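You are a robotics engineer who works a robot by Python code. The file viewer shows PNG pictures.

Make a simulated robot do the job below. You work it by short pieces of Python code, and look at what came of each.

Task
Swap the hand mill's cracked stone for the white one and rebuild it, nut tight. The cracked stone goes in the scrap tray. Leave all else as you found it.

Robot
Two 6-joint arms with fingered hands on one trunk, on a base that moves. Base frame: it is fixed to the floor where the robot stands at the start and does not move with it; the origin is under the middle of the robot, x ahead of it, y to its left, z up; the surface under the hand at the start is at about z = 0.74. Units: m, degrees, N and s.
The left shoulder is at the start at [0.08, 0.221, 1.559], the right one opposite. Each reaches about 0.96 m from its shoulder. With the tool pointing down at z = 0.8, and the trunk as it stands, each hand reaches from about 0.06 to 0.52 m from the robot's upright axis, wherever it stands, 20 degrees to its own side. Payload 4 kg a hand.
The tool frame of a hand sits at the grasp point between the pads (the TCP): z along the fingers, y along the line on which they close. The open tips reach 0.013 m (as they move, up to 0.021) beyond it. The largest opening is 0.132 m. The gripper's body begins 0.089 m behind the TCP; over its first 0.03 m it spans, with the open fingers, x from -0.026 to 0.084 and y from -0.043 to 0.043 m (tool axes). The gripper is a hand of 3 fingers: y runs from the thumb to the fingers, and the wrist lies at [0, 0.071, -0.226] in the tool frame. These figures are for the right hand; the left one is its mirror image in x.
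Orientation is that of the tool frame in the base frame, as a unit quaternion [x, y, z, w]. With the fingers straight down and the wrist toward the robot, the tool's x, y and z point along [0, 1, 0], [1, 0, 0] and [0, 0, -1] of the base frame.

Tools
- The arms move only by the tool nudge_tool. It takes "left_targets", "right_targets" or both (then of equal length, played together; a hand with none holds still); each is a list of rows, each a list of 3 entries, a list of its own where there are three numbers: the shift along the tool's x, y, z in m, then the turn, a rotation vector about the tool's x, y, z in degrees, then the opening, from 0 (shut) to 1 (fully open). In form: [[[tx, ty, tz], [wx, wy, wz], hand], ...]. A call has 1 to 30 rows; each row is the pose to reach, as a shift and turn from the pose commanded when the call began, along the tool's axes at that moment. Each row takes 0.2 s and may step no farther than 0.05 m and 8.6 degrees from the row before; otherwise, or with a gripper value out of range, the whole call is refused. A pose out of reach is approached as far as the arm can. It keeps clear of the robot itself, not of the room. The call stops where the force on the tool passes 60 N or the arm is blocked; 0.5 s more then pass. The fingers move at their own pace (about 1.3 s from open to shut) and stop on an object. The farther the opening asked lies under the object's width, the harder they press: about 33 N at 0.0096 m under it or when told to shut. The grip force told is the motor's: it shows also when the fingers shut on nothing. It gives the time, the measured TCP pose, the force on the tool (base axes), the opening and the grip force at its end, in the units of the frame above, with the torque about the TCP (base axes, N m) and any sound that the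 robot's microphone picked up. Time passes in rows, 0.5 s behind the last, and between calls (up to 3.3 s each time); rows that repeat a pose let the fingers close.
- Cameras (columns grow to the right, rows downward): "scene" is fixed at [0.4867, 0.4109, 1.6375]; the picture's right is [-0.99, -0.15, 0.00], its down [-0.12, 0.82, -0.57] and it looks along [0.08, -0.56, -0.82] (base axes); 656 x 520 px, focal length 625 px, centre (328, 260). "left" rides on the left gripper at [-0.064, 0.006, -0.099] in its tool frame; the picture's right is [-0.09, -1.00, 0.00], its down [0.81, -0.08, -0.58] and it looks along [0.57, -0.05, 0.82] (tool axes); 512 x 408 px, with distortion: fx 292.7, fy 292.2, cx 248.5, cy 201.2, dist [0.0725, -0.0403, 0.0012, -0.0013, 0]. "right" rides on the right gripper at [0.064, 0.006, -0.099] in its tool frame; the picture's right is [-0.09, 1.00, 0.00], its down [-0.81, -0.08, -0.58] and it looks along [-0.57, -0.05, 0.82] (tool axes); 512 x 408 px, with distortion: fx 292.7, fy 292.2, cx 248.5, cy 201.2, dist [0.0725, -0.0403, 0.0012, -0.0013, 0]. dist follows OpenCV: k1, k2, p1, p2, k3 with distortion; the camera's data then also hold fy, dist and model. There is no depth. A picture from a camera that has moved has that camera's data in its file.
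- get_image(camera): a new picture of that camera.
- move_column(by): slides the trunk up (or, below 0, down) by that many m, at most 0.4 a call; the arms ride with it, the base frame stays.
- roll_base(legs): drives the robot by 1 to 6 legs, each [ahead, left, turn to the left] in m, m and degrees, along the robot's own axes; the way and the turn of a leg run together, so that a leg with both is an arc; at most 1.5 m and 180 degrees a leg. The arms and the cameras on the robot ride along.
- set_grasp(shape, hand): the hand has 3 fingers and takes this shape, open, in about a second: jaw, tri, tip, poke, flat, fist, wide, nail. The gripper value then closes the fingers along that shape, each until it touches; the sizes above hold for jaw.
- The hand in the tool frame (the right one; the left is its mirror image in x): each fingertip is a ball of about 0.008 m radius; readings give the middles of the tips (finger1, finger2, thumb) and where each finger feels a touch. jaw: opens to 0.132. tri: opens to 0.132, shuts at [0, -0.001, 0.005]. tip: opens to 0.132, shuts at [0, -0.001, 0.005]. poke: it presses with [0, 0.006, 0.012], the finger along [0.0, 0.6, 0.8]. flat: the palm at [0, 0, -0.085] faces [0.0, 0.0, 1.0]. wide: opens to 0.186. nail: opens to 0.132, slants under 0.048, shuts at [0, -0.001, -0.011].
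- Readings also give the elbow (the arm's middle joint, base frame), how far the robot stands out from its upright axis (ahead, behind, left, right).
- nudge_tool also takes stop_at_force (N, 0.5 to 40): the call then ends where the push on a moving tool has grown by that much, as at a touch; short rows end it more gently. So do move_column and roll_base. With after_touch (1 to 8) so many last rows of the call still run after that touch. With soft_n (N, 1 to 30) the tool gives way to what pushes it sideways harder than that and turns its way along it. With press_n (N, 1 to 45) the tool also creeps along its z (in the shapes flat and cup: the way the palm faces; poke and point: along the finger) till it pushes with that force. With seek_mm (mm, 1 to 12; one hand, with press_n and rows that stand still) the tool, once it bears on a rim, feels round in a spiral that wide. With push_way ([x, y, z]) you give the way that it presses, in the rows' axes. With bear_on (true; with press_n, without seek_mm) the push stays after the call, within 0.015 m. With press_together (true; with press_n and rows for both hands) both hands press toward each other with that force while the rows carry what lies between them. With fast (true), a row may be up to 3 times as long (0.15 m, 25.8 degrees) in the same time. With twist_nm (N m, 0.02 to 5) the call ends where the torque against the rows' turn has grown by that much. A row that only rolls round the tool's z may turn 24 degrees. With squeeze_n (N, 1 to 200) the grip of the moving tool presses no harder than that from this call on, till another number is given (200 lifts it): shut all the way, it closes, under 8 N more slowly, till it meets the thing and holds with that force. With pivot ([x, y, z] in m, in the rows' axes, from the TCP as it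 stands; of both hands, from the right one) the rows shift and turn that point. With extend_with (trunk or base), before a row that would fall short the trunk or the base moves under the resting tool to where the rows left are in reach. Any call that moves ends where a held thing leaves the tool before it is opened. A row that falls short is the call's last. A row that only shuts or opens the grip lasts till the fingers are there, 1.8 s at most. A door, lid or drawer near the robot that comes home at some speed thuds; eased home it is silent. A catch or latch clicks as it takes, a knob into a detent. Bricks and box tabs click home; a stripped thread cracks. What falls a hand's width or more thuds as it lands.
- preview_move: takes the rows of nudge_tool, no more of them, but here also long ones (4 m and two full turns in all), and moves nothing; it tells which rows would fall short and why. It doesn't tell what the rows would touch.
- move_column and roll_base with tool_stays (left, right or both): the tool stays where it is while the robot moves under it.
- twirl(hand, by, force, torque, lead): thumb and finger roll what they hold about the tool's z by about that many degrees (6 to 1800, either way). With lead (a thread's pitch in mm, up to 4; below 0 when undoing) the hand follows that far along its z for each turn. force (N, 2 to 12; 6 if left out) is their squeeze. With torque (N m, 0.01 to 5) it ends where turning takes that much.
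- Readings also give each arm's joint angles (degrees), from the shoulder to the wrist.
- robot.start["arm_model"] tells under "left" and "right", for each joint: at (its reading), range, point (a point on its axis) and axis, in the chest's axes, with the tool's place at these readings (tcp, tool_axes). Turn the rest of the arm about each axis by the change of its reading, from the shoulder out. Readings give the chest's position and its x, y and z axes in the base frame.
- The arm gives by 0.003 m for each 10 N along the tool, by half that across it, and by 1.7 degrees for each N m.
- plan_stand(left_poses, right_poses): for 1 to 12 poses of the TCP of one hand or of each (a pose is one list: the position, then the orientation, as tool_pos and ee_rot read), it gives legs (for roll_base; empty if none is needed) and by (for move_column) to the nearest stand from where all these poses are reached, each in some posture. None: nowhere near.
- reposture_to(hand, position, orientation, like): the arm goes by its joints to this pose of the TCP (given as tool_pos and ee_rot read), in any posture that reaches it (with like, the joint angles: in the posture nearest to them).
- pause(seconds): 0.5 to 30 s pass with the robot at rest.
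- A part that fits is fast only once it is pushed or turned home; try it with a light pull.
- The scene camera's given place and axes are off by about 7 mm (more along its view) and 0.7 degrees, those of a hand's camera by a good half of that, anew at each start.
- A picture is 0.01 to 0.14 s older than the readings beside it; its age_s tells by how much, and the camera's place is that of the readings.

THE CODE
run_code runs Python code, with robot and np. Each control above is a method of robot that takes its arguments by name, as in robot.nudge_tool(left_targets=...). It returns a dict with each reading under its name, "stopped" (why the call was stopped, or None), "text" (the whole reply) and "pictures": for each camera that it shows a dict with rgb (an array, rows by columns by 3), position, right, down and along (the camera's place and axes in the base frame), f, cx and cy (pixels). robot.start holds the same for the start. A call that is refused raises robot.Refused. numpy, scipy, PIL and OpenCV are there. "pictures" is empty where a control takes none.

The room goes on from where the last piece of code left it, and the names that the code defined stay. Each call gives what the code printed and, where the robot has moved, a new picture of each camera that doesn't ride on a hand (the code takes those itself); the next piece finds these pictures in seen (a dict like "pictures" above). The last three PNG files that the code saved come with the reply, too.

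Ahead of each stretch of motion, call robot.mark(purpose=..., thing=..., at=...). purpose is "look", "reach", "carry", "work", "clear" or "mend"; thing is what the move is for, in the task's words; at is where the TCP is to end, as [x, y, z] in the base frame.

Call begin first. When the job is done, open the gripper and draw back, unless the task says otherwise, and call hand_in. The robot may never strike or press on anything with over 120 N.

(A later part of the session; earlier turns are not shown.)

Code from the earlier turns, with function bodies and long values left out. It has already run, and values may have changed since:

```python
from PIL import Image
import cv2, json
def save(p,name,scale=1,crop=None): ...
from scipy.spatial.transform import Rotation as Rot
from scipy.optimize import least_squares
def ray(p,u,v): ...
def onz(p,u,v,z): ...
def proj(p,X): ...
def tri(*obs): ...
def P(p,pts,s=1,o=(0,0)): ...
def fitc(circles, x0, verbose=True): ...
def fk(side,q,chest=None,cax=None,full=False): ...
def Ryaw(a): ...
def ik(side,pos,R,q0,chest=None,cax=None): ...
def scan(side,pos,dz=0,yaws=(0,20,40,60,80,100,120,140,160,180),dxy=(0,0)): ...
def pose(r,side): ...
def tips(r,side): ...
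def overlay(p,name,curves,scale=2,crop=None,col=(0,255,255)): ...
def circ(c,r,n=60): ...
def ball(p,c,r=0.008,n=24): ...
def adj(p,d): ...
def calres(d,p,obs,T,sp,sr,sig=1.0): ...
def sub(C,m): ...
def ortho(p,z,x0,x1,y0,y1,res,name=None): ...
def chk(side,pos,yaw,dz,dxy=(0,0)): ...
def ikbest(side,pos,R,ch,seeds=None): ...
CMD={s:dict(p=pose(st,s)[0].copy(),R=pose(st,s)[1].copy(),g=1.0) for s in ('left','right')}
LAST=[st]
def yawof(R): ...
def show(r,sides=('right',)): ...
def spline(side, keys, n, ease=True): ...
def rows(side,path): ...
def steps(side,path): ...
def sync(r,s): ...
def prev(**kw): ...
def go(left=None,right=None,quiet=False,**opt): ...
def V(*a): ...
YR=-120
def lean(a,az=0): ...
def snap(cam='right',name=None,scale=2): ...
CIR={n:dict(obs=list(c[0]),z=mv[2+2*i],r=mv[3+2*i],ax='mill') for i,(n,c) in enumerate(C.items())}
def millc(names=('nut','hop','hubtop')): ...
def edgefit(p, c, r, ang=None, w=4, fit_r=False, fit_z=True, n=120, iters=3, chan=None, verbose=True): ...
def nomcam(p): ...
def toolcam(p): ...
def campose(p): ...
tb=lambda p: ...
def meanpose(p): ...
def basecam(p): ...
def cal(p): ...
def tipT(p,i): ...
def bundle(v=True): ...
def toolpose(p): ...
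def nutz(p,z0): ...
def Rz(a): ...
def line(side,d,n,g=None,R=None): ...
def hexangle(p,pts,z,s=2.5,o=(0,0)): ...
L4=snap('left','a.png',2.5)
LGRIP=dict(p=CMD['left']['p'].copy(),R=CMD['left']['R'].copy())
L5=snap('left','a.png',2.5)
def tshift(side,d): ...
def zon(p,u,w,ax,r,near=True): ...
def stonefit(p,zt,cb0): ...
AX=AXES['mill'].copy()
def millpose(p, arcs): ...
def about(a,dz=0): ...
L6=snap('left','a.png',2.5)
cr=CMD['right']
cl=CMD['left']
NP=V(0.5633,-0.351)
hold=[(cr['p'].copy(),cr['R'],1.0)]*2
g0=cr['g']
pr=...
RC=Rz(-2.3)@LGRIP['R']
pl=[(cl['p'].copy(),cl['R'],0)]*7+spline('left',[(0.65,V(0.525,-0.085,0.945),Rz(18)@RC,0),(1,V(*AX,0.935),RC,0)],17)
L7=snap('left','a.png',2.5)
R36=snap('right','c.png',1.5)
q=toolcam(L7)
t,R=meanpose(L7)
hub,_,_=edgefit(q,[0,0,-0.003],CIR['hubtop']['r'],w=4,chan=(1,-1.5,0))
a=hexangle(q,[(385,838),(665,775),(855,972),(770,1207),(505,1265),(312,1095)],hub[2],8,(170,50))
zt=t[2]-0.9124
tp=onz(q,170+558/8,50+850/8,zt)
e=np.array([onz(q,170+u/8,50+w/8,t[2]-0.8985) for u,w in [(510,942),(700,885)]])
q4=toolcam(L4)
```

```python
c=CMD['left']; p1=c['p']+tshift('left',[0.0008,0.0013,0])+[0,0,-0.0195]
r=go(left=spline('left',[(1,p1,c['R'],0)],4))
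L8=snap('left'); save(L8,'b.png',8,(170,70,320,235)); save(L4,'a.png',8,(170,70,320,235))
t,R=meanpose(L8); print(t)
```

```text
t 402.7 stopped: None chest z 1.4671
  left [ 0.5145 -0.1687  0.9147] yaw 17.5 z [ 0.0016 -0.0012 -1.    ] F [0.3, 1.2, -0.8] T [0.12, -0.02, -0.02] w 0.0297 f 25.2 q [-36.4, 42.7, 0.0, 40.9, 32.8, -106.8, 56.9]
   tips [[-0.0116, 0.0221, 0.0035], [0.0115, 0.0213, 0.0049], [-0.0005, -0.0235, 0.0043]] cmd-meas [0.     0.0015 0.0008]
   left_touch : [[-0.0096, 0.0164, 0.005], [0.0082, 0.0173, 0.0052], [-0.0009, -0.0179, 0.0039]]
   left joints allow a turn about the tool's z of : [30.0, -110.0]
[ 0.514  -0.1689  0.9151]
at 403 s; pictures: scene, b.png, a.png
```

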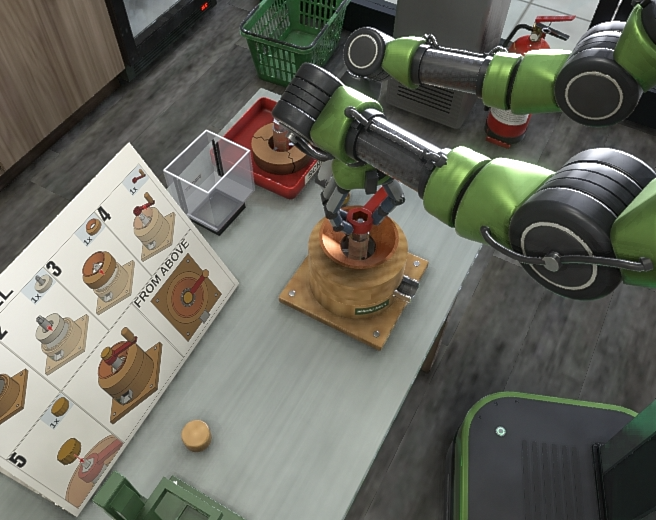

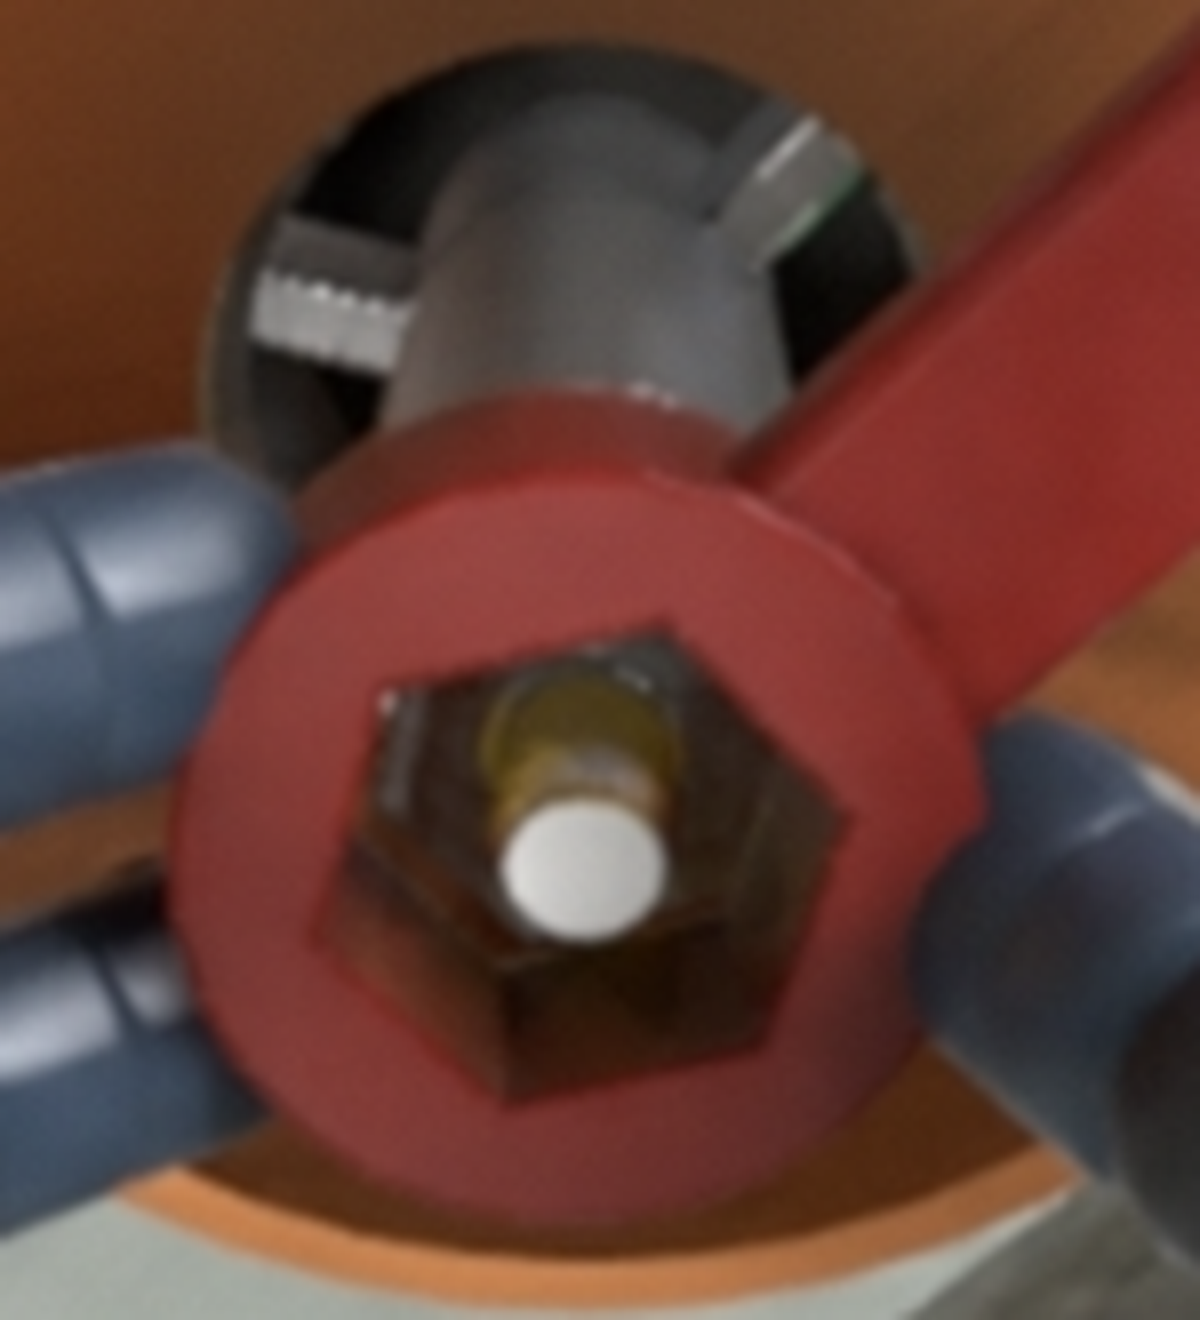

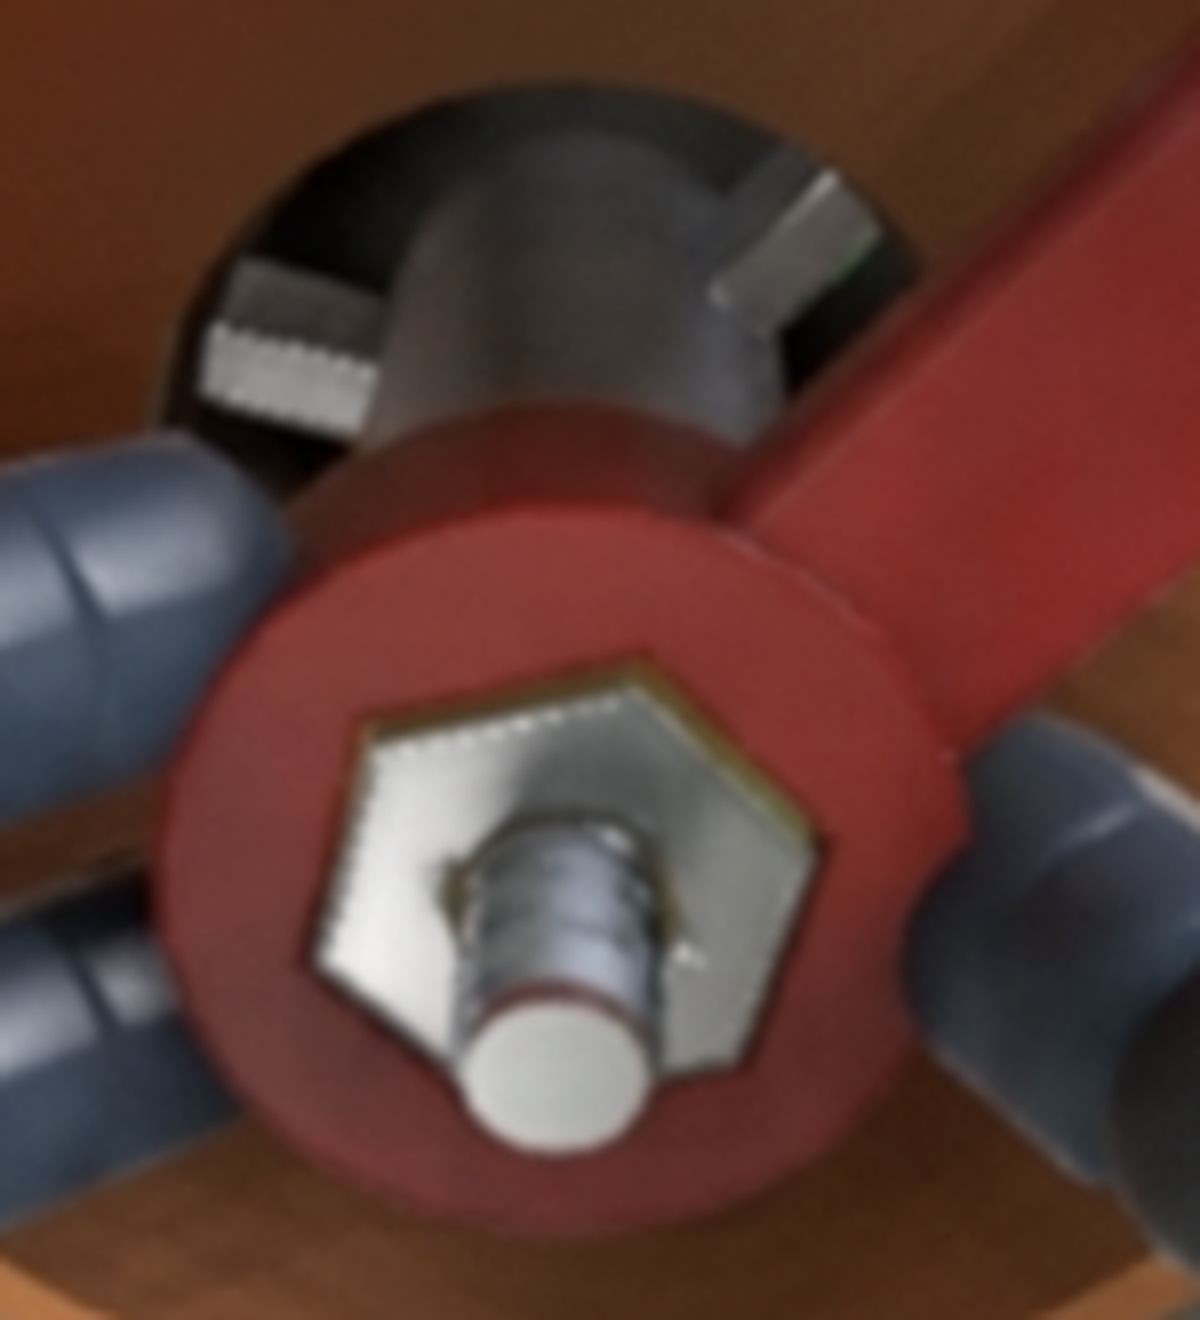

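```python
def snap_edges(p,X,Tn,w,chan=None):
    img=cv2.GaussianBlur(p['rgb'].astype('f4'),(0,0),0.7)
    uv=proj(p,X); tn=proj(p,X+Tn*1e-4)-uv; nn=np.stack([tn[:,1],-tn[:,0]],1); nn/=np.linalg.norm(nn,axis=1)[:,None]
    s=np.arange(-w,w+.01,0.1); Q=uv[:,None]+s[None,:,None]*nn[:,None]-0.5
    I=cv2.remap(img,Q[...,0].astype('f4'),Q[...,1].astype('f4'),cv2.INTER_CUBIC)
    g=np.linalg.norm(np.gradient(cv2.GaussianBlur(I,(9,1),2),axis=1),axis=2); k=g.argmax(1)
    return uv+s[k][:,None]*nn,nn,(k>0)&(k<len(s)-1)
q4=toolcam(L4); q8=toolcam(L8); q7=toolcam(L7)
hc=V(-0.0015,0.0009,-0.0036); X=[];Tn=[]
def arc(c,r,a0,a1,n):
    for a in np.radians(np.linspace(a0,a1,n)): X.append(c+r*V(np.cos(a),np.sin(a),0)); Tn.append(V(-np.sin(a),np.cos(a),0))
def seg(a,b,n):
    for s in np.linspace(0,1,n): X.append(a+(b-a)*s); Tn.append((b-a)/np.linalg.norm(b-a))
arc(hc,0.0199,-50,50,14); arc(hc,0.0199,130,185,10); arc(hc,0.0199,75,105,5); arc(hc+[0,0,0.0155],0.0199,150,190,10)
seg(onz(q4,760/2.5,374/2.5,-0.001),onz(q4,1170/2.5,32/2.5,-0.001),25)
seg(onz(q4,690/2.5,292/2.5,0.006),onz(q4,985/2.5,10/2.5,0.006),25)
for a,b in [((1205,12),(1235,32)),((1240,34),(1275,41))]: seg(onz(q4,a[0]/2.5,a[1]/2.5,-0.006),onz(q4,b[0]/2.5,b[1]/2.5,-0.006),6)
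X=np.array(X);Tn=np.array(Tn)
pts,nn,ok=snap_edges(q4,X,Tn,2.5); X=np.array([onz(q4,u,w,x[2]) for (u,w),x in zip(pts,X)])[ok]; Tn=Tn[ok]
overlay(q4,'a.png',[X],3,(150,0,512,240))
for qq in (toolcam(L5),toolcam(L6),q7,q8):
    x=np.zeros(6); tf=lambda x:(X-hc)@Rot.from_rotvec(np.radians(x[3:])).as_matrix().T+hc+x[:3]*1e-3
    for w in (6,3,2):
        pts,nn,ok=snap_edges(qq,tf(x),Tn,w)
        so=least_squares(lambda x:np.r_[np.sum((proj(qq,tf(x))-pts)*nn,1)[ok],x*0.05],x,loss='cauchy',f_scale=0.4); x=so.x
    print(x,np.median(np.abs(so.fun)),ok.sum())
XC=x.copy(); overlay(q8,'b.png',[tf(x)],3,(150,0,512,240))
```

```text
[0.0214 0.6547 0.5248 1.5712 1.1227 0.261 ] 0.328938083911179 101
[-0.8378 -0.7067  0.0089 -1.8355  2.3765  0.6584] 0.39206062634879973 101
[-0.4571 -0.5152  1.1627  0.5386  1.9564  0.3034] 0.49414792389854184 101
[-0.6279 -0.289   0.7007  0.3117  2.0135  0.4827] 0.3239547632994707 101
at 403 s; pictures: a.png, b.png
```

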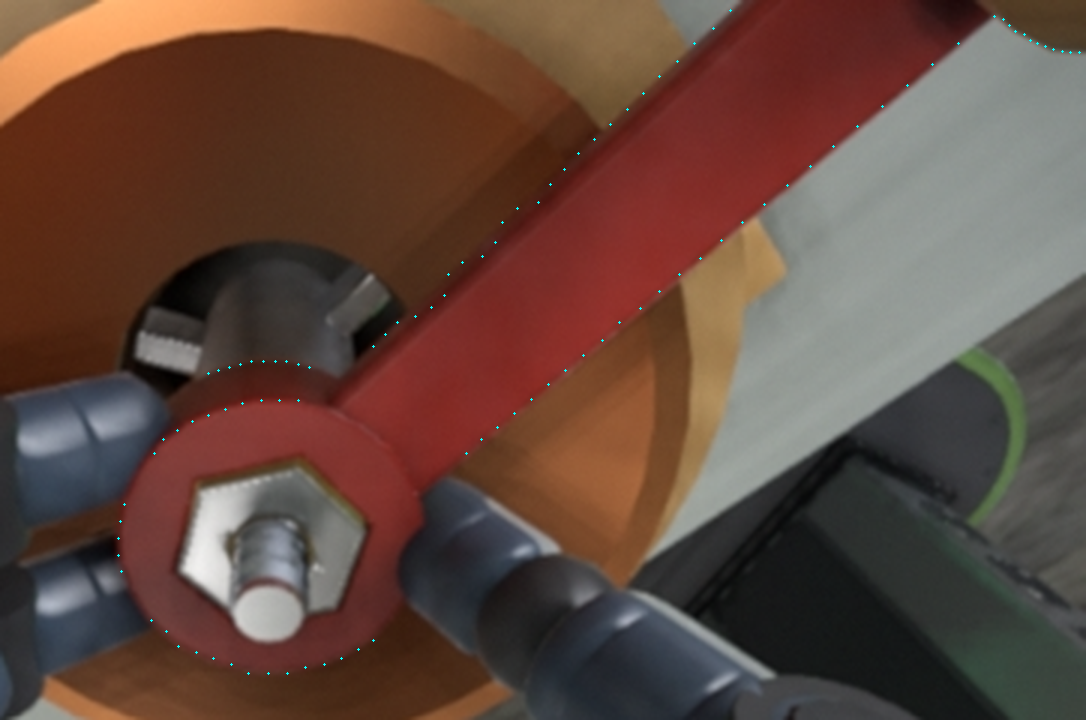

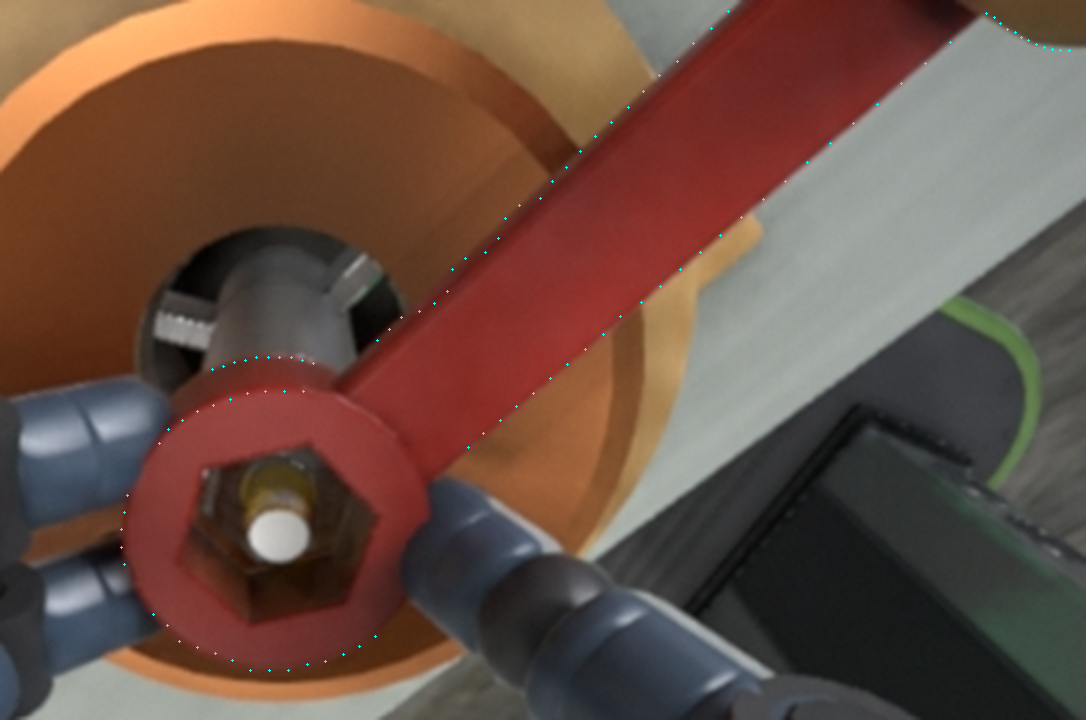

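```python
t,R=meanpose(L8)
tip,_,_=edgefit(q8,onz(q8,170+584/8,70+869/8,t[2]-0.9124),0.004,w=2,fit_z=False)
tip4,_,_=edgefit(q4,onz(q4,170+556/8,70+1076/8,meanpose(L4)[0][2]-0.9124),0.004,w=2,fit_z=False); print(meanpose(L4)[0])
Rc=Rot.from_rotvec(np.radians(XC[3:])).as_matrix(); sb=hc+XC[:3]*1e-3+Rc@V(0,0,0.0155); print('socket bottom',sb)
for p in (L4,L8):
    qq=toolcam(p); z=meanpose(p)[0][2]
    edgefit(qq,[0,0,z-0.8765],0.0608,w=5,ang=[(-25,40),(110,200)],fit_z=False)
```

```text
c [-0.0001 -0.0003  0.0027] r 0.0040 med px 0.23 n 120
c [-0.0013  0.0007 -0.0176] r 0.0040 med px 0.23 n 120
[ 0.5121 -0.1682  0.8948]
socket bottom [-0.0016  0.0005  0.0126]
c [-0.0016 -0.0004  0.0183] r 0.0608 med px 0.45 n 35
c [ 0.0007 -0.0007  0.0386] r 0.0608 med px 0.53 n 39
at 403 s; pictures: none, as the robot has not moved
```

```python
c=CMD['left']
Rn=c['R']@Rot.from_rotvec(np.radians([-0.2,-2.0,-0.3])).as_matrix()
pn=c['p']+c['R']@(sb+V(0.0012,-0.0005,0))-Rn@sb
ds=np.cumsum([0.0,0.001,0.0015,0.0015,0.002,0.003,0.003,0.003,0.002,0.002,0.002,0.002])
r=go(left=[(pn+[0,0,-x],Rn,0) for x in ds],stop_at_force=4)
L9=snap('left'); save(L9,'b.png',8,(170,70,320,235)); print(meanpose(L9)[0])
```

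```text
t 405.0 stopped: stopped in row 9 (left hand): the force on the tool changed by as much as was asked; the commanded pose now lies on the row's line, as far along as the tool got chest z 1.467
  left [ 0.5122 -0.1662  0.9035] yaw 18.1 z [ 0.0149 -0.0305 -0.9994] F [-2.1, 1.0, -2.8] T [0.1, -0.04, 0.06] w 0.0297 f 25.6 q [-35.9, 40.7, 0.0, 42.7, 33.5, -105.3, 55.9]
   tips [[-0.0119, 0.021, 0.0034], [0.0124, 0.0203, 0.0048], [-0.0005, -0.0235, 0.0043]] cmd-meas [0. 0. 0.]
   left_touch : [[-0.0104, 0.017, 0.004], [0.008, 0.0171, 0.0043], [-0.0006, -0.0171, 0.0038]]
   left joints allow a turn about the tool's z of : [40.0, -110.0]
   stopped in row 9 (left hand) : the force on the tool changed by as much as was asked; the commanded pose now lies on the row's line, as far along as the tool got
[ 0.5126 -0.1665  0.904 ]
at 405 s; pictures: scene, b.png
```

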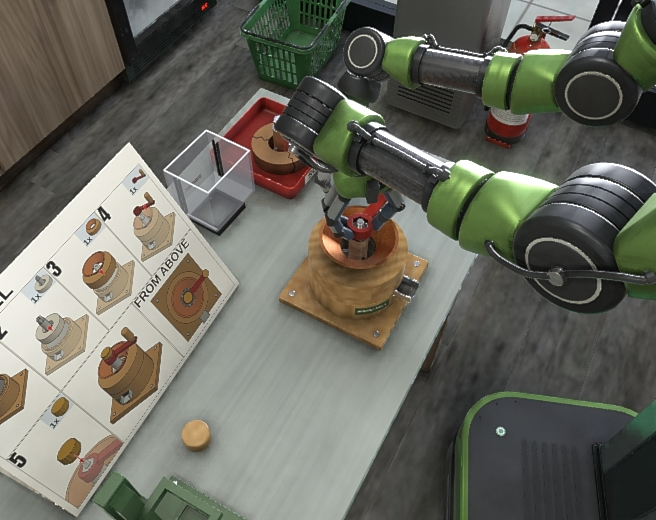

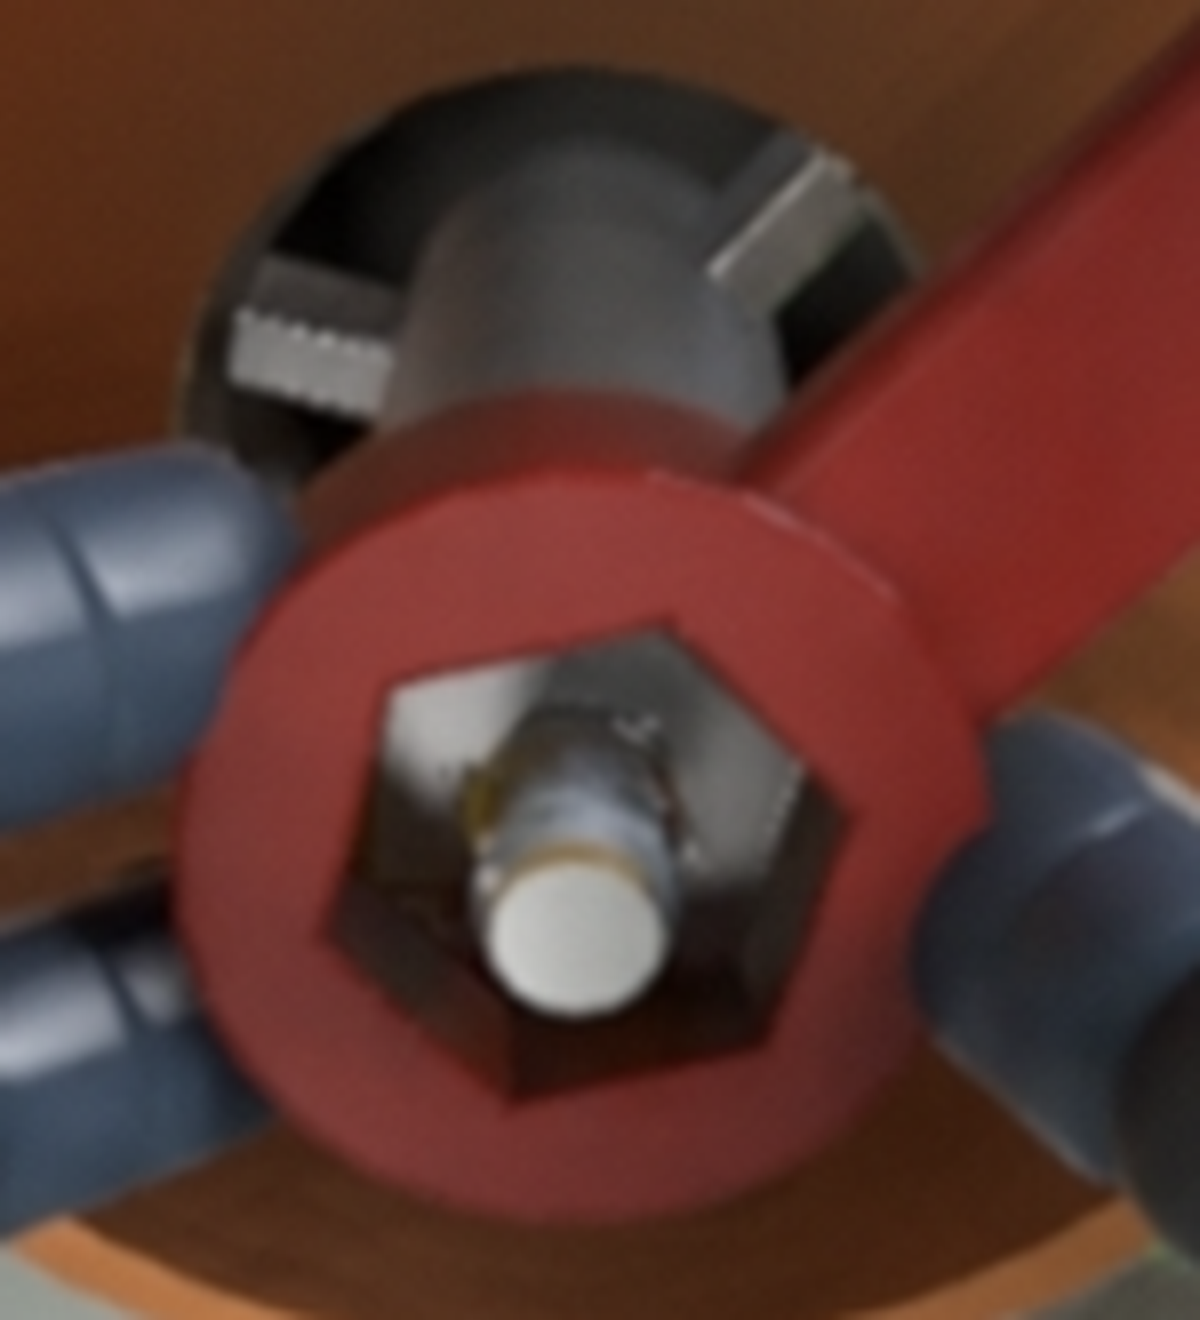

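```python
c=CMD['left']; c['R']=Rn; p0=c['p']+[-0.0006,0.0002,0]
ds=np.cumsum([0.001,0.002,0.002,0.002,0.002,0.002,0.002])
r=go(left=[(p0+[0,0,-x],Rn,0) for x in ds],stop_at_force=10)
L10=snap('left'); save(L10,'b.png',8,(170,70,320,235)); print(meanpose(L10)[0])
```

```text
t 406.8 stopped: None chest z 1.4678
  left [ 0.5119 -0.1666  0.8951] yaw 18.1 z [ 0.0142 -0.035  -0.9993] F [-2.5, 2.9, 5.5] T [-0.03, 0.02, 0.1] w 0.03 f 25.3 q [-35.8, 41.6, 0.0, 39.4, 33.2, -103.2, 54.4]
   tips [[-0.0117, 0.0223, 0.0042], [0.0124, 0.0203, 0.0048], [-0.0005, -0.0235, 0.0043]] cmd-meas [-0.0003  0.0006 -0.0046]
   left_touch : [[-0.0108, 0.017, 0.0036], [0.008, 0.0175, 0.0058], [-0.0011, -0.0171, 0.0043]]
   left joints allow a turn about the tool's z of : [20.0, -110.0]
[ 0.5124 -0.1662  0.895 ]
at 407 s; pictures: scene, b.png
```

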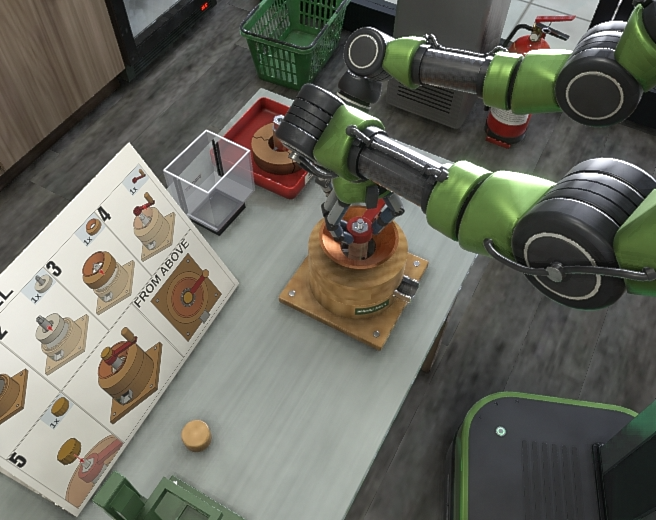

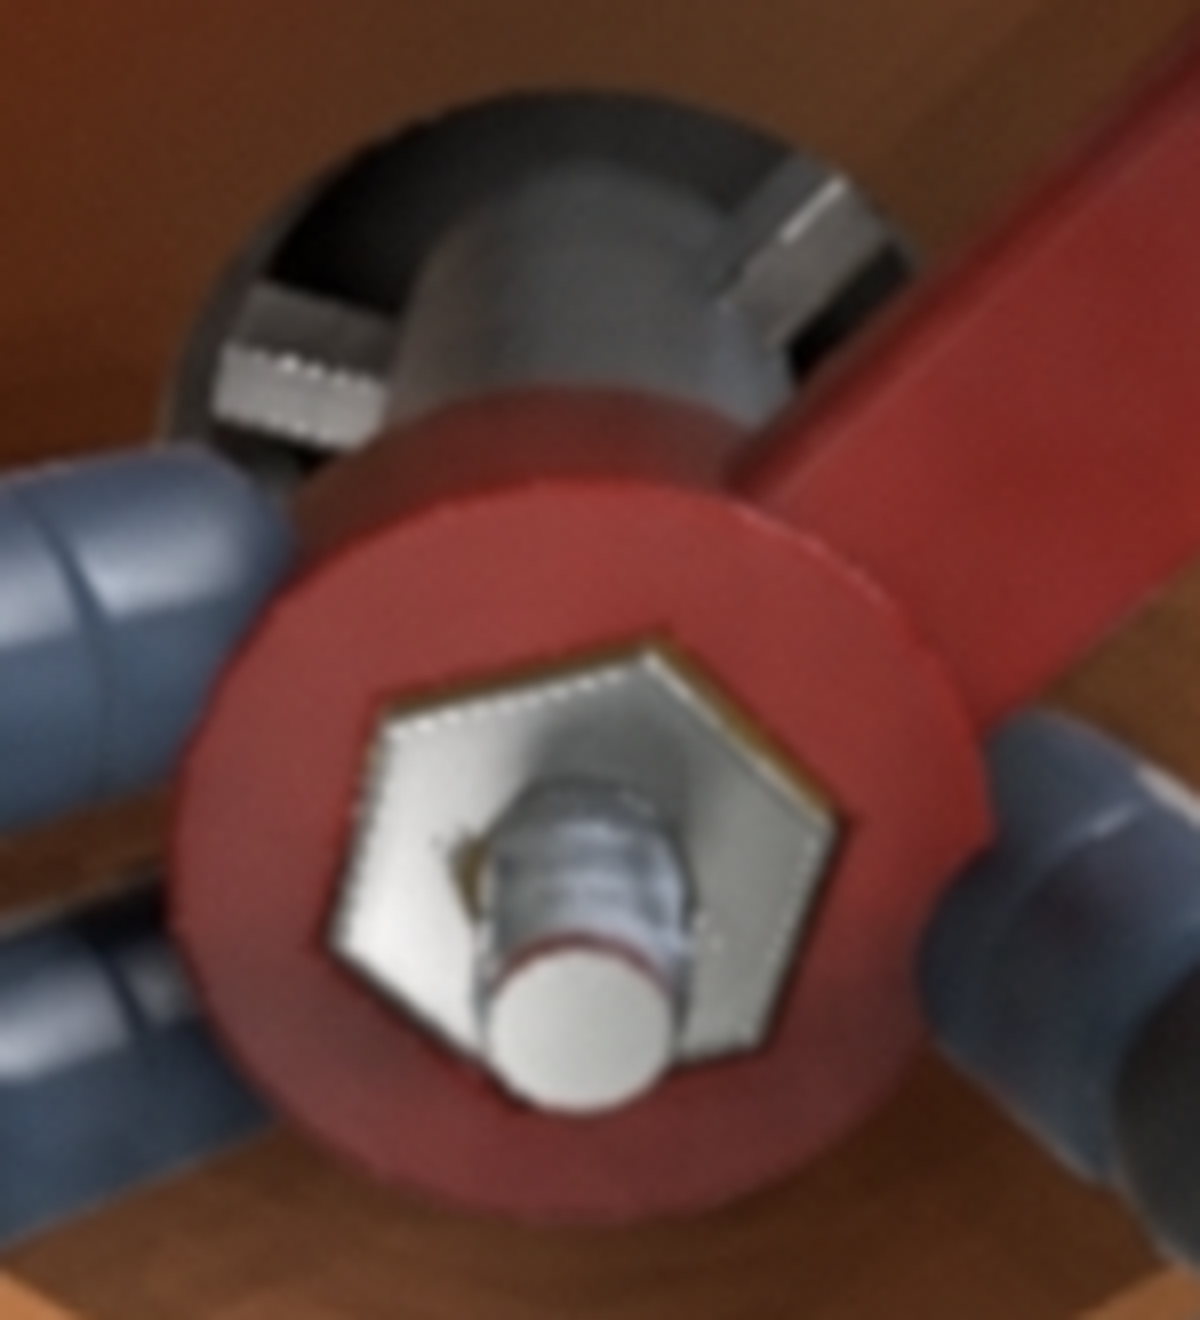

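```python
q=toolcam(R36); cn,_,_=edgefit(q,[0,0,0.037],CIR['nut']['r'],w=7,chan=(1,0,-1.3),fit_z=False)
cn,_,_=edgefit(q,cn,CIR['nut']['r'],w=3,chan=(1,0,-1.3),fit_z=True)
t,R=meanpose(R36); print(t,R[:,2],t+R@cn)
overlay(q,'a.png',[circ(cn,0.018)],5,(170,70,320,200))
```

```text
c [ 0.002  -0.0012  0.037 ] r 0.0180 med px 0.47 n 114
c [ 0.002  -0.0013  0.0371] r 0.0180 med px 0.50 n 115
[ 0.5604 -0.3514  0.7955] [-0.0036 -0.0036 -1.    ] [ 0.5627 -0.3514  0.7584]
at 407 s; pictures: a.png
```

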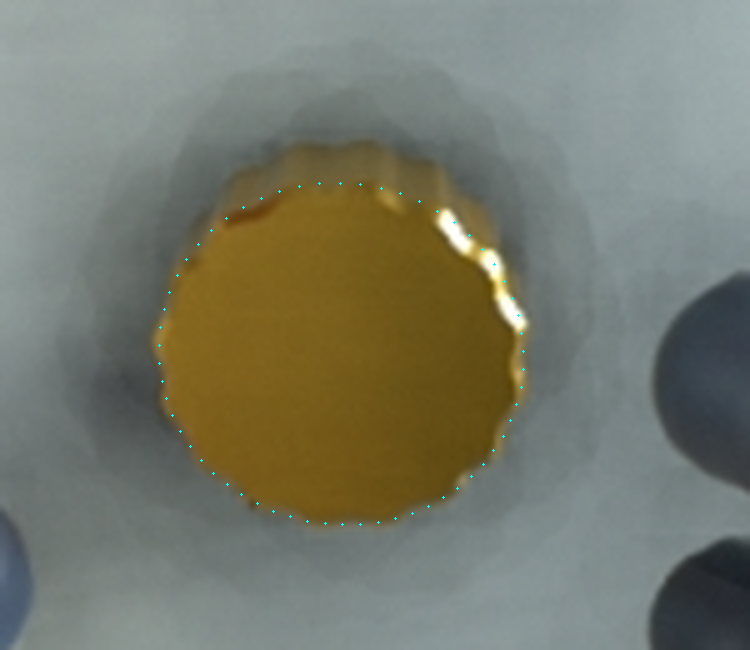

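```python
robot.mark(purpose='reach',thing='nut',at=[0.5627,-0.3514,0.7555])
r=robot.set_grasp(shape='tip',hand='right'); LAST[0]=r
cr=CMD['right']; cr['p'],cr['R']=t.copy(),R.copy(); cr['g']=1.0
cl=CMD['left']; pl0=cl['p']+[-0.0005,0,0.0045]
pl=[(pl0,cl['R'],0.0),(pl0,cl['R'],0.38),(pl0,cl['R'],0.38)]+[(pl0+[0,0,z],Rot.from_matrix([cl['R'],Ryaw(22)]).mean([1-w+1e-6,w]).as_matrix(),0.38) for z,w in ((0.006,0.1),(0.018,0.4),(0.031,0.7),(0.041,1))]
tg=V(0.5627,-0.3514,0.7556)-Ryaw(YR)@V(0,0.0006,0)
pr=[(t+(tg-t)*V(min(1,2*s),min(1,2*s),s),Ryaw(YR),g) for s,g in ((0.08,0.8),(0.2,0.6),(0.38,0.42),(0.58,0.34),(0.78,0.32),(0.92,0.32),(1,0.32))]
prev(left=pl,right=pr)
r=go(left=pl,right=pr)
R37=snap('right','a.png',2); L11=snap('left','b.png',2)
q=toolcam(R37); cn,_,_=edgefit(q,[0,0,-0.003],CIR['nut']['r'],w=5,chan=(1,0,-1.3))
```

```text
left steps (np.float64(0.013000000000000012), np.float64(1.3435182935980883))
right steps (np.float64(0.008002916126107953), np.float64(0.29925434780325744))
every row is in reach
left fingertips at the last pose, as now bent (base frame): [[0.537, -0.169, 0.933], [0.526, -0.148, 0.933], [0.491, -0.175, 0.933]]
right fingertips at the last pose, as now bent (base frame): [[0.537, -0.419, 0.749], [0.516, -0.407, 0.749], [0.6, -0.286, 0.75]]
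t 409.6 stopped: None chest z 1.4677
  left [ 0.5127 -0.1646  0.936 ] yaw 22.0 z [-0.0022  0.0039 -1.    ] F [0.7, 0.4, 0.1] T [0.02, 0.01, -0.01] w 0.0497 f 0.1 q [-36.0, 39.7, 0.0, 49.8, 35.2, -109.5, 64.0]
   tips [[-0.0122, 0.0329, 0.0049], [0.0116, 0.0335, 0.0046], [-0.0006, -0.0343, 0.0034]] cmd-meas [-0.0016 -0.0014 -0.    ]
  right [ 0.5633 -0.3497  0.7548] yaw -120.0 z [ 0. -0. -1.] F [0.3, 0.2, 0.3] T [0.0, 0.04, -0.01] w 0.0404 f 0.2 q [23.0, 21.7, 0.0, 48.7, 42.6, -70.4, 82.0]
   tips [[0.0122, 0.0288, 0.0039], [-0.0117, 0.0273, 0.0052], [0.0002, -0.0277, 0.0041]] cmd-meas [-0.0003 -0.0012  0.0008]
   left joints allow a turn about the tool's z of : [20.0, -110.0]
   right joints allow a turn about the tool's z of : [70.0, -40.0]
c [ 0.0005  0.0009 -0.0031] r 0.0180 med px 0.50 n 110
at 410 s; pictures: scene, a.png, b.png
```

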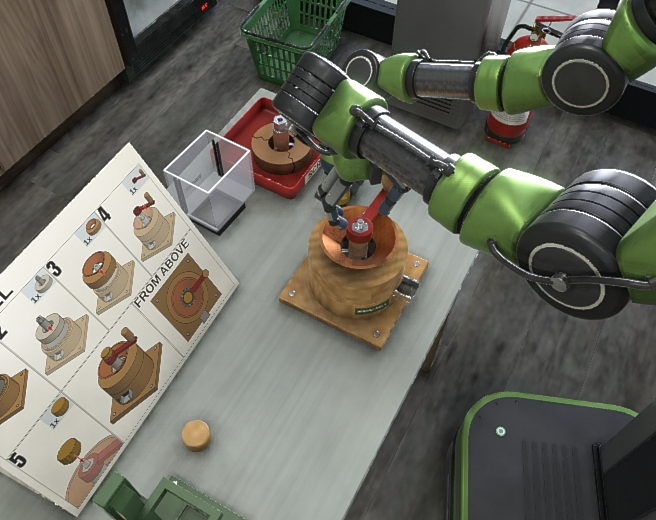

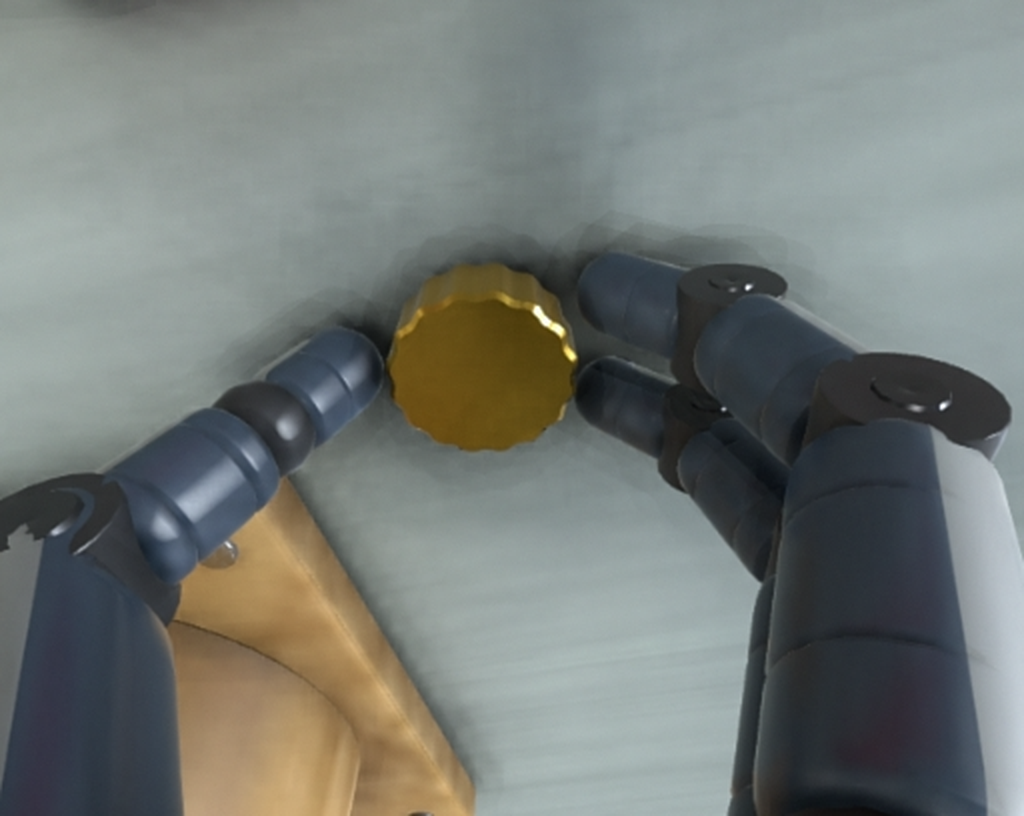

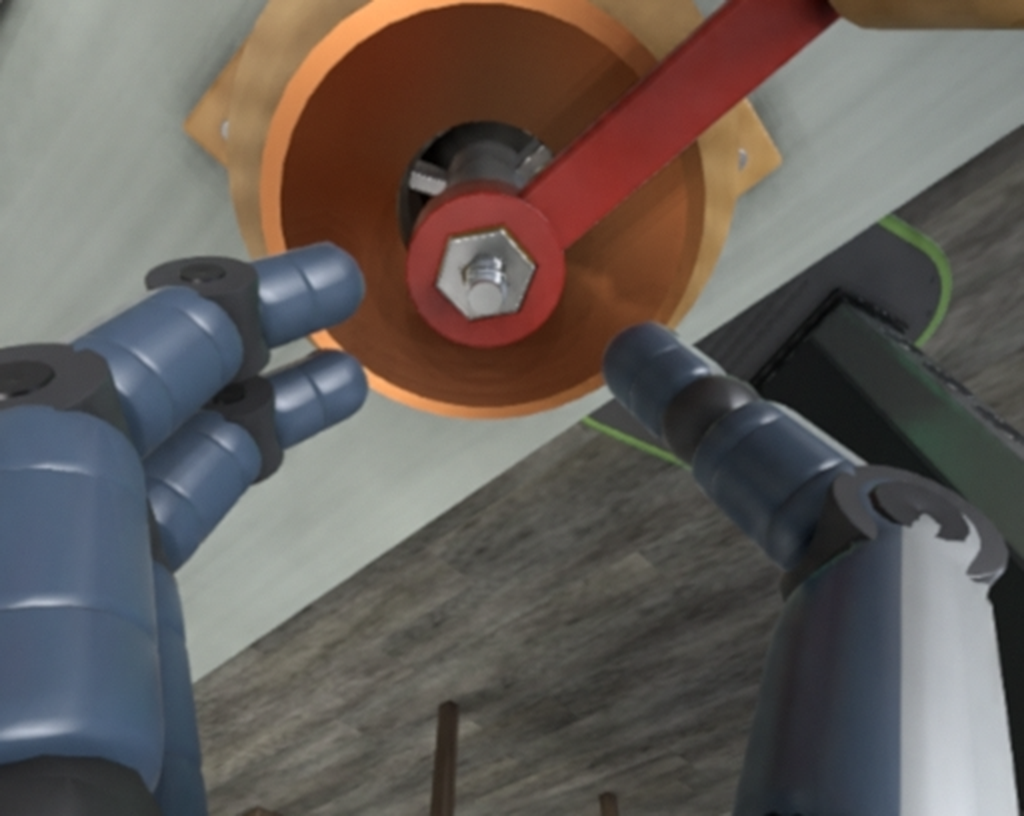

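```python
cr=CMD['right']
r=go(right=[(cr['p'],cr['R'],0.0)]*3,squeeze_n=10)
R38=snap('right'); cn,_,_=edgefit(toolcam(R38),[0,0,-0.003],CIR['nut']['r'],w=4,chan=(1,0,-1.3))
robot.mark(purpose='carry',thing='nut',at=[AX[0],AX[1],0.9215])
cr['p']=meanpose(R38)[0]; p0=cr['p'].copy(); YN=-92
tgt=V(*AX,0.933)-Ryaw(YN)@V(cn[0],cn[1],0)
pr=spline('right',[(0.2,p0+[0,0,0.05],Ryaw(YR),0),(0.47,V(0.567,-0.325,0.90),Ryaw(-114),0),(0.72,V(0.548,-0.235,0.952),Ryaw(-102),0),(0.87,V(0.522,-0.18,0.945),Ryaw(-95),0),(1,tgt,Ryaw(YN),0)],20)
pl=spline('left',[(0.3,V(0.525,-0.085,0.948),Ryaw(38),0.45),(1,V(0.53,0.17,0.96),Ryaw(92),1.0)],17); pl+=[pl[-1]]*3
prev(left=pl,right=pr)
for (a,_,_),(b,_,_) in zip(pl,pr): print(a,b,'%.3f knob %.3f'%(np.linalg.norm((a-b)[:2]),np.linalg.norm(b[:2]-[0.48,-0.251])))
```

```text
t 410.9 stopped: None chest z 1.4677
  right [ 0.5636 -0.3497  0.7543] yaw -120.0 z [ 0. -0. -1.] F [0.3, 0.2, -0.8] T [0.01, 0.02, 0.01] w 0.029 f 9.8 q [23.0, 21.7, 0.0, 48.6, 42.6, -70.4, 82.0]
   tips [[0.0119, 0.0219, 0.0056], [-0.0115, 0.0218, 0.0056], [-0.0004, -0.0222, 0.0037]] cmd-meas [-0.0006 -0.0012  0.0013]
   left_mean force : [0.14, 0.05, 0.19]
   right_mean force : [-0.19, -0.19, 0.18]
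   right_touch : [[0.0088, 0.0168, 0.0048], [-0.0081, 0.0177, 0.0049], [-0.0012, -0.0162, 0.0044]]
   right joints allow a turn about the tool's z of : [70.0, -40.0]
c [ 0.0004  0.0011 -0.0042] r 0.0180 med px 0.63 n 117
left steps (np.float64(0.02575434560950446), np.float64(5.444798978704696))
right steps (np.float64(0.029781869728524365), np.float64(3.213815830051485))
every row is in reach
left fingertips at the last pose, as now bent (base frame): [[0.542, 0.203, 0.956], [0.518, 0.202, 0.956], [0.532, 0.136, 0.957]]
right fingertips at the last pose, as now bent (base frame): [[0.524, -0.189, 0.929], [0.5, -0.188, 0.929], [0.514, -0.145, 0.93]]
[ 0.5131 -0.1576  0.9376] [ 0.5633 -0.3502  0.7604] 0.199 knob 0.130
[ 0.5157 -0.1467  0.9396] [ 0.5633 -0.3502  0.7684] 0.209 knob 0.130
[ 0.5186 -0.1333  0.9419] [ 0.5633 -0.3502  0.7785] 0.221 knob 0.130
[ 0.5215 -0.1176  0.9443] [ 0.5633 -0.3502  0.7908] 0.236 knob 0.130
[ 0.5239 -0.0995  0.9466] [ 0.5633 -0.3502  0.8052] 0.254 knob 0.130
[ 0.5253 -0.0791  0.9485] [ 0.5638 -0.3487  0.8235] 0.272 knob 0.129
[ 0.5262 -0.0569  0.9503] [ 0.5648 -0.3445  0.8456] 0.290 knob 0.126
[ 0.527  -0.0332  0.9521] [ 0.566 -0.338  0.869] 0.307 knob 0.122
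[ 0.5278 -0.0085  0.9538] [ 0.5669 -0.3297  0.8906] 0.324 knob 0.117
[0.5284 0.0169 0.9553] [ 0.5666 -0.3191  0.9081] 0.338 knob 0.110
[0.5289 0.0427 0.9567] [ 0.5635 -0.2996  0.9256] 0.344 knob 0.097
[0.5293 0.0681 0.9578] [ 0.5582 -0.2745  0.9408] 0.344 knob 0.082
[0.5296 0.0928 0.9587] [ 0.5519 -0.2489  0.9502] 0.342 knob 0.072
[0.5298 0.116  0.9593] [ 0.545  -0.2264  0.9518] 0.343 knob 0.070
[0.5299 0.1371 0.9597] [ 0.5344 -0.2028  0.9496] 0.340 knob 0.073
[0.53   0.1553 0.9599] [ 0.5248 -0.1846  0.9464] 0.340 knob 0.080
[0.53 0.17 0.96] [ 0.5197 -0.1763  0.9433] 0.346 knob 0.085
[0.53 0.17 0.96] [ 0.5162 -0.171   0.9397] 0.341 knob 0.088
[0.53 0.17 0.96] [ 0.5141 -0.1681  0.9362] 0.338 knob 0.090
[0.53 0.17 0.96] [ 0.5131 -0.1673  0.933 ] 0.338 knob 0.090
at 411 s; pictures: scene
```

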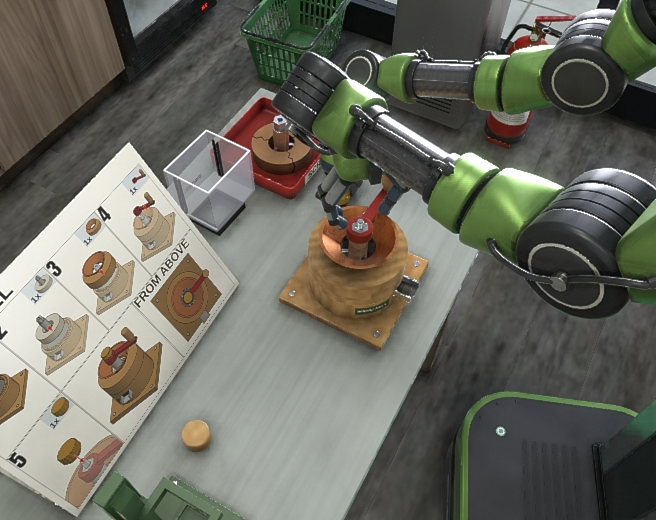

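```python
r=go(left=pl,right=pr)
R39=snap('right','a.png',2.5); q=toolcam(R39); t,R=meanpose(R39); print(t,R[:,2])
cn,_,_=edgefit(q,[0,0,-0.004],CIR['nut']['r'],w=4,chan=(0,1,-0.5))
hop,_,_=edgefit(q,[0,0,t[2]-0.8765],0.0608,w=5)
hub,_,_=edgefit(q,[0,0,t[2]-0.8986],0.0199,w=4,ang=[(-50,50)],fit_z=False)
print('axis by pose',R.T@(V(*AX,0.9124)-t))
save(R39,'b.png',8,(170,70,320,235))
```

```text
t 416.1 stopped: None chest z 1.4677
  left [0.5334 0.1698 0.9624] yaw 91.8 z [-0.0041  0.0039 -1.    ] F [0.2, -0.6, 0.3] T [0.04, -0.03, -0.01] w 0.132 f 0.1 q [2.5, 12.0, 0.0, 98.1, 41.7, -105.7, 102.8]
   tips [[-0.012, 0.0735, 0.0062], [0.0122, 0.0739, 0.0054], [-0.0002, -0.0744, 0.0042]] cmd-meas [-0.0034  0.0002 -0.0024]
  right [ 0.5111 -0.1665  0.9336] yaw -91.9 z [-0.002 -0.002 -1.   ] F [-0.8, 0.3, -1.8] T [0.01, -0.01, 0.02] w 0.0283 f 10.0 q [2.1, 7.8, 0.0, 98.4, 41.1, -102.3, 100.6]
   tips [[0.0119, 0.0219, 0.0056], [-0.0115, 0.0218, 0.0056], [-0.0004, -0.0222, 0.0037]] cmd-meas [ 0.002  -0.0008 -0.0006]
   right_touch : [[0.0092, 0.0168, 0.0057], [-0.0077, 0.0163, 0.0052], [-0.001, -0.016, 0.004]]
   left joints allow a turn about the tool's z of : [10.0, -70.0]
   right joints allow a turn about the tool's z of : [70.0, -20.0]
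[ 0.5109 -0.1665  0.9337] [-0.0028 -0.0012 -1.    ]
c [-0.0002  0.0011 -0.0029] r 0.0180 med px 0.63 n 115
c [0.0027 0.0005 0.0573] r 0.0608 med px 0.29 n 81
c [-0.0002 -0.0018  0.0351] r 0.0199 med px 0.90 n 25
axis by pose [0.0028 0.0017 0.0213]
at 416 s; pictures: scene, a.png, b.png
```

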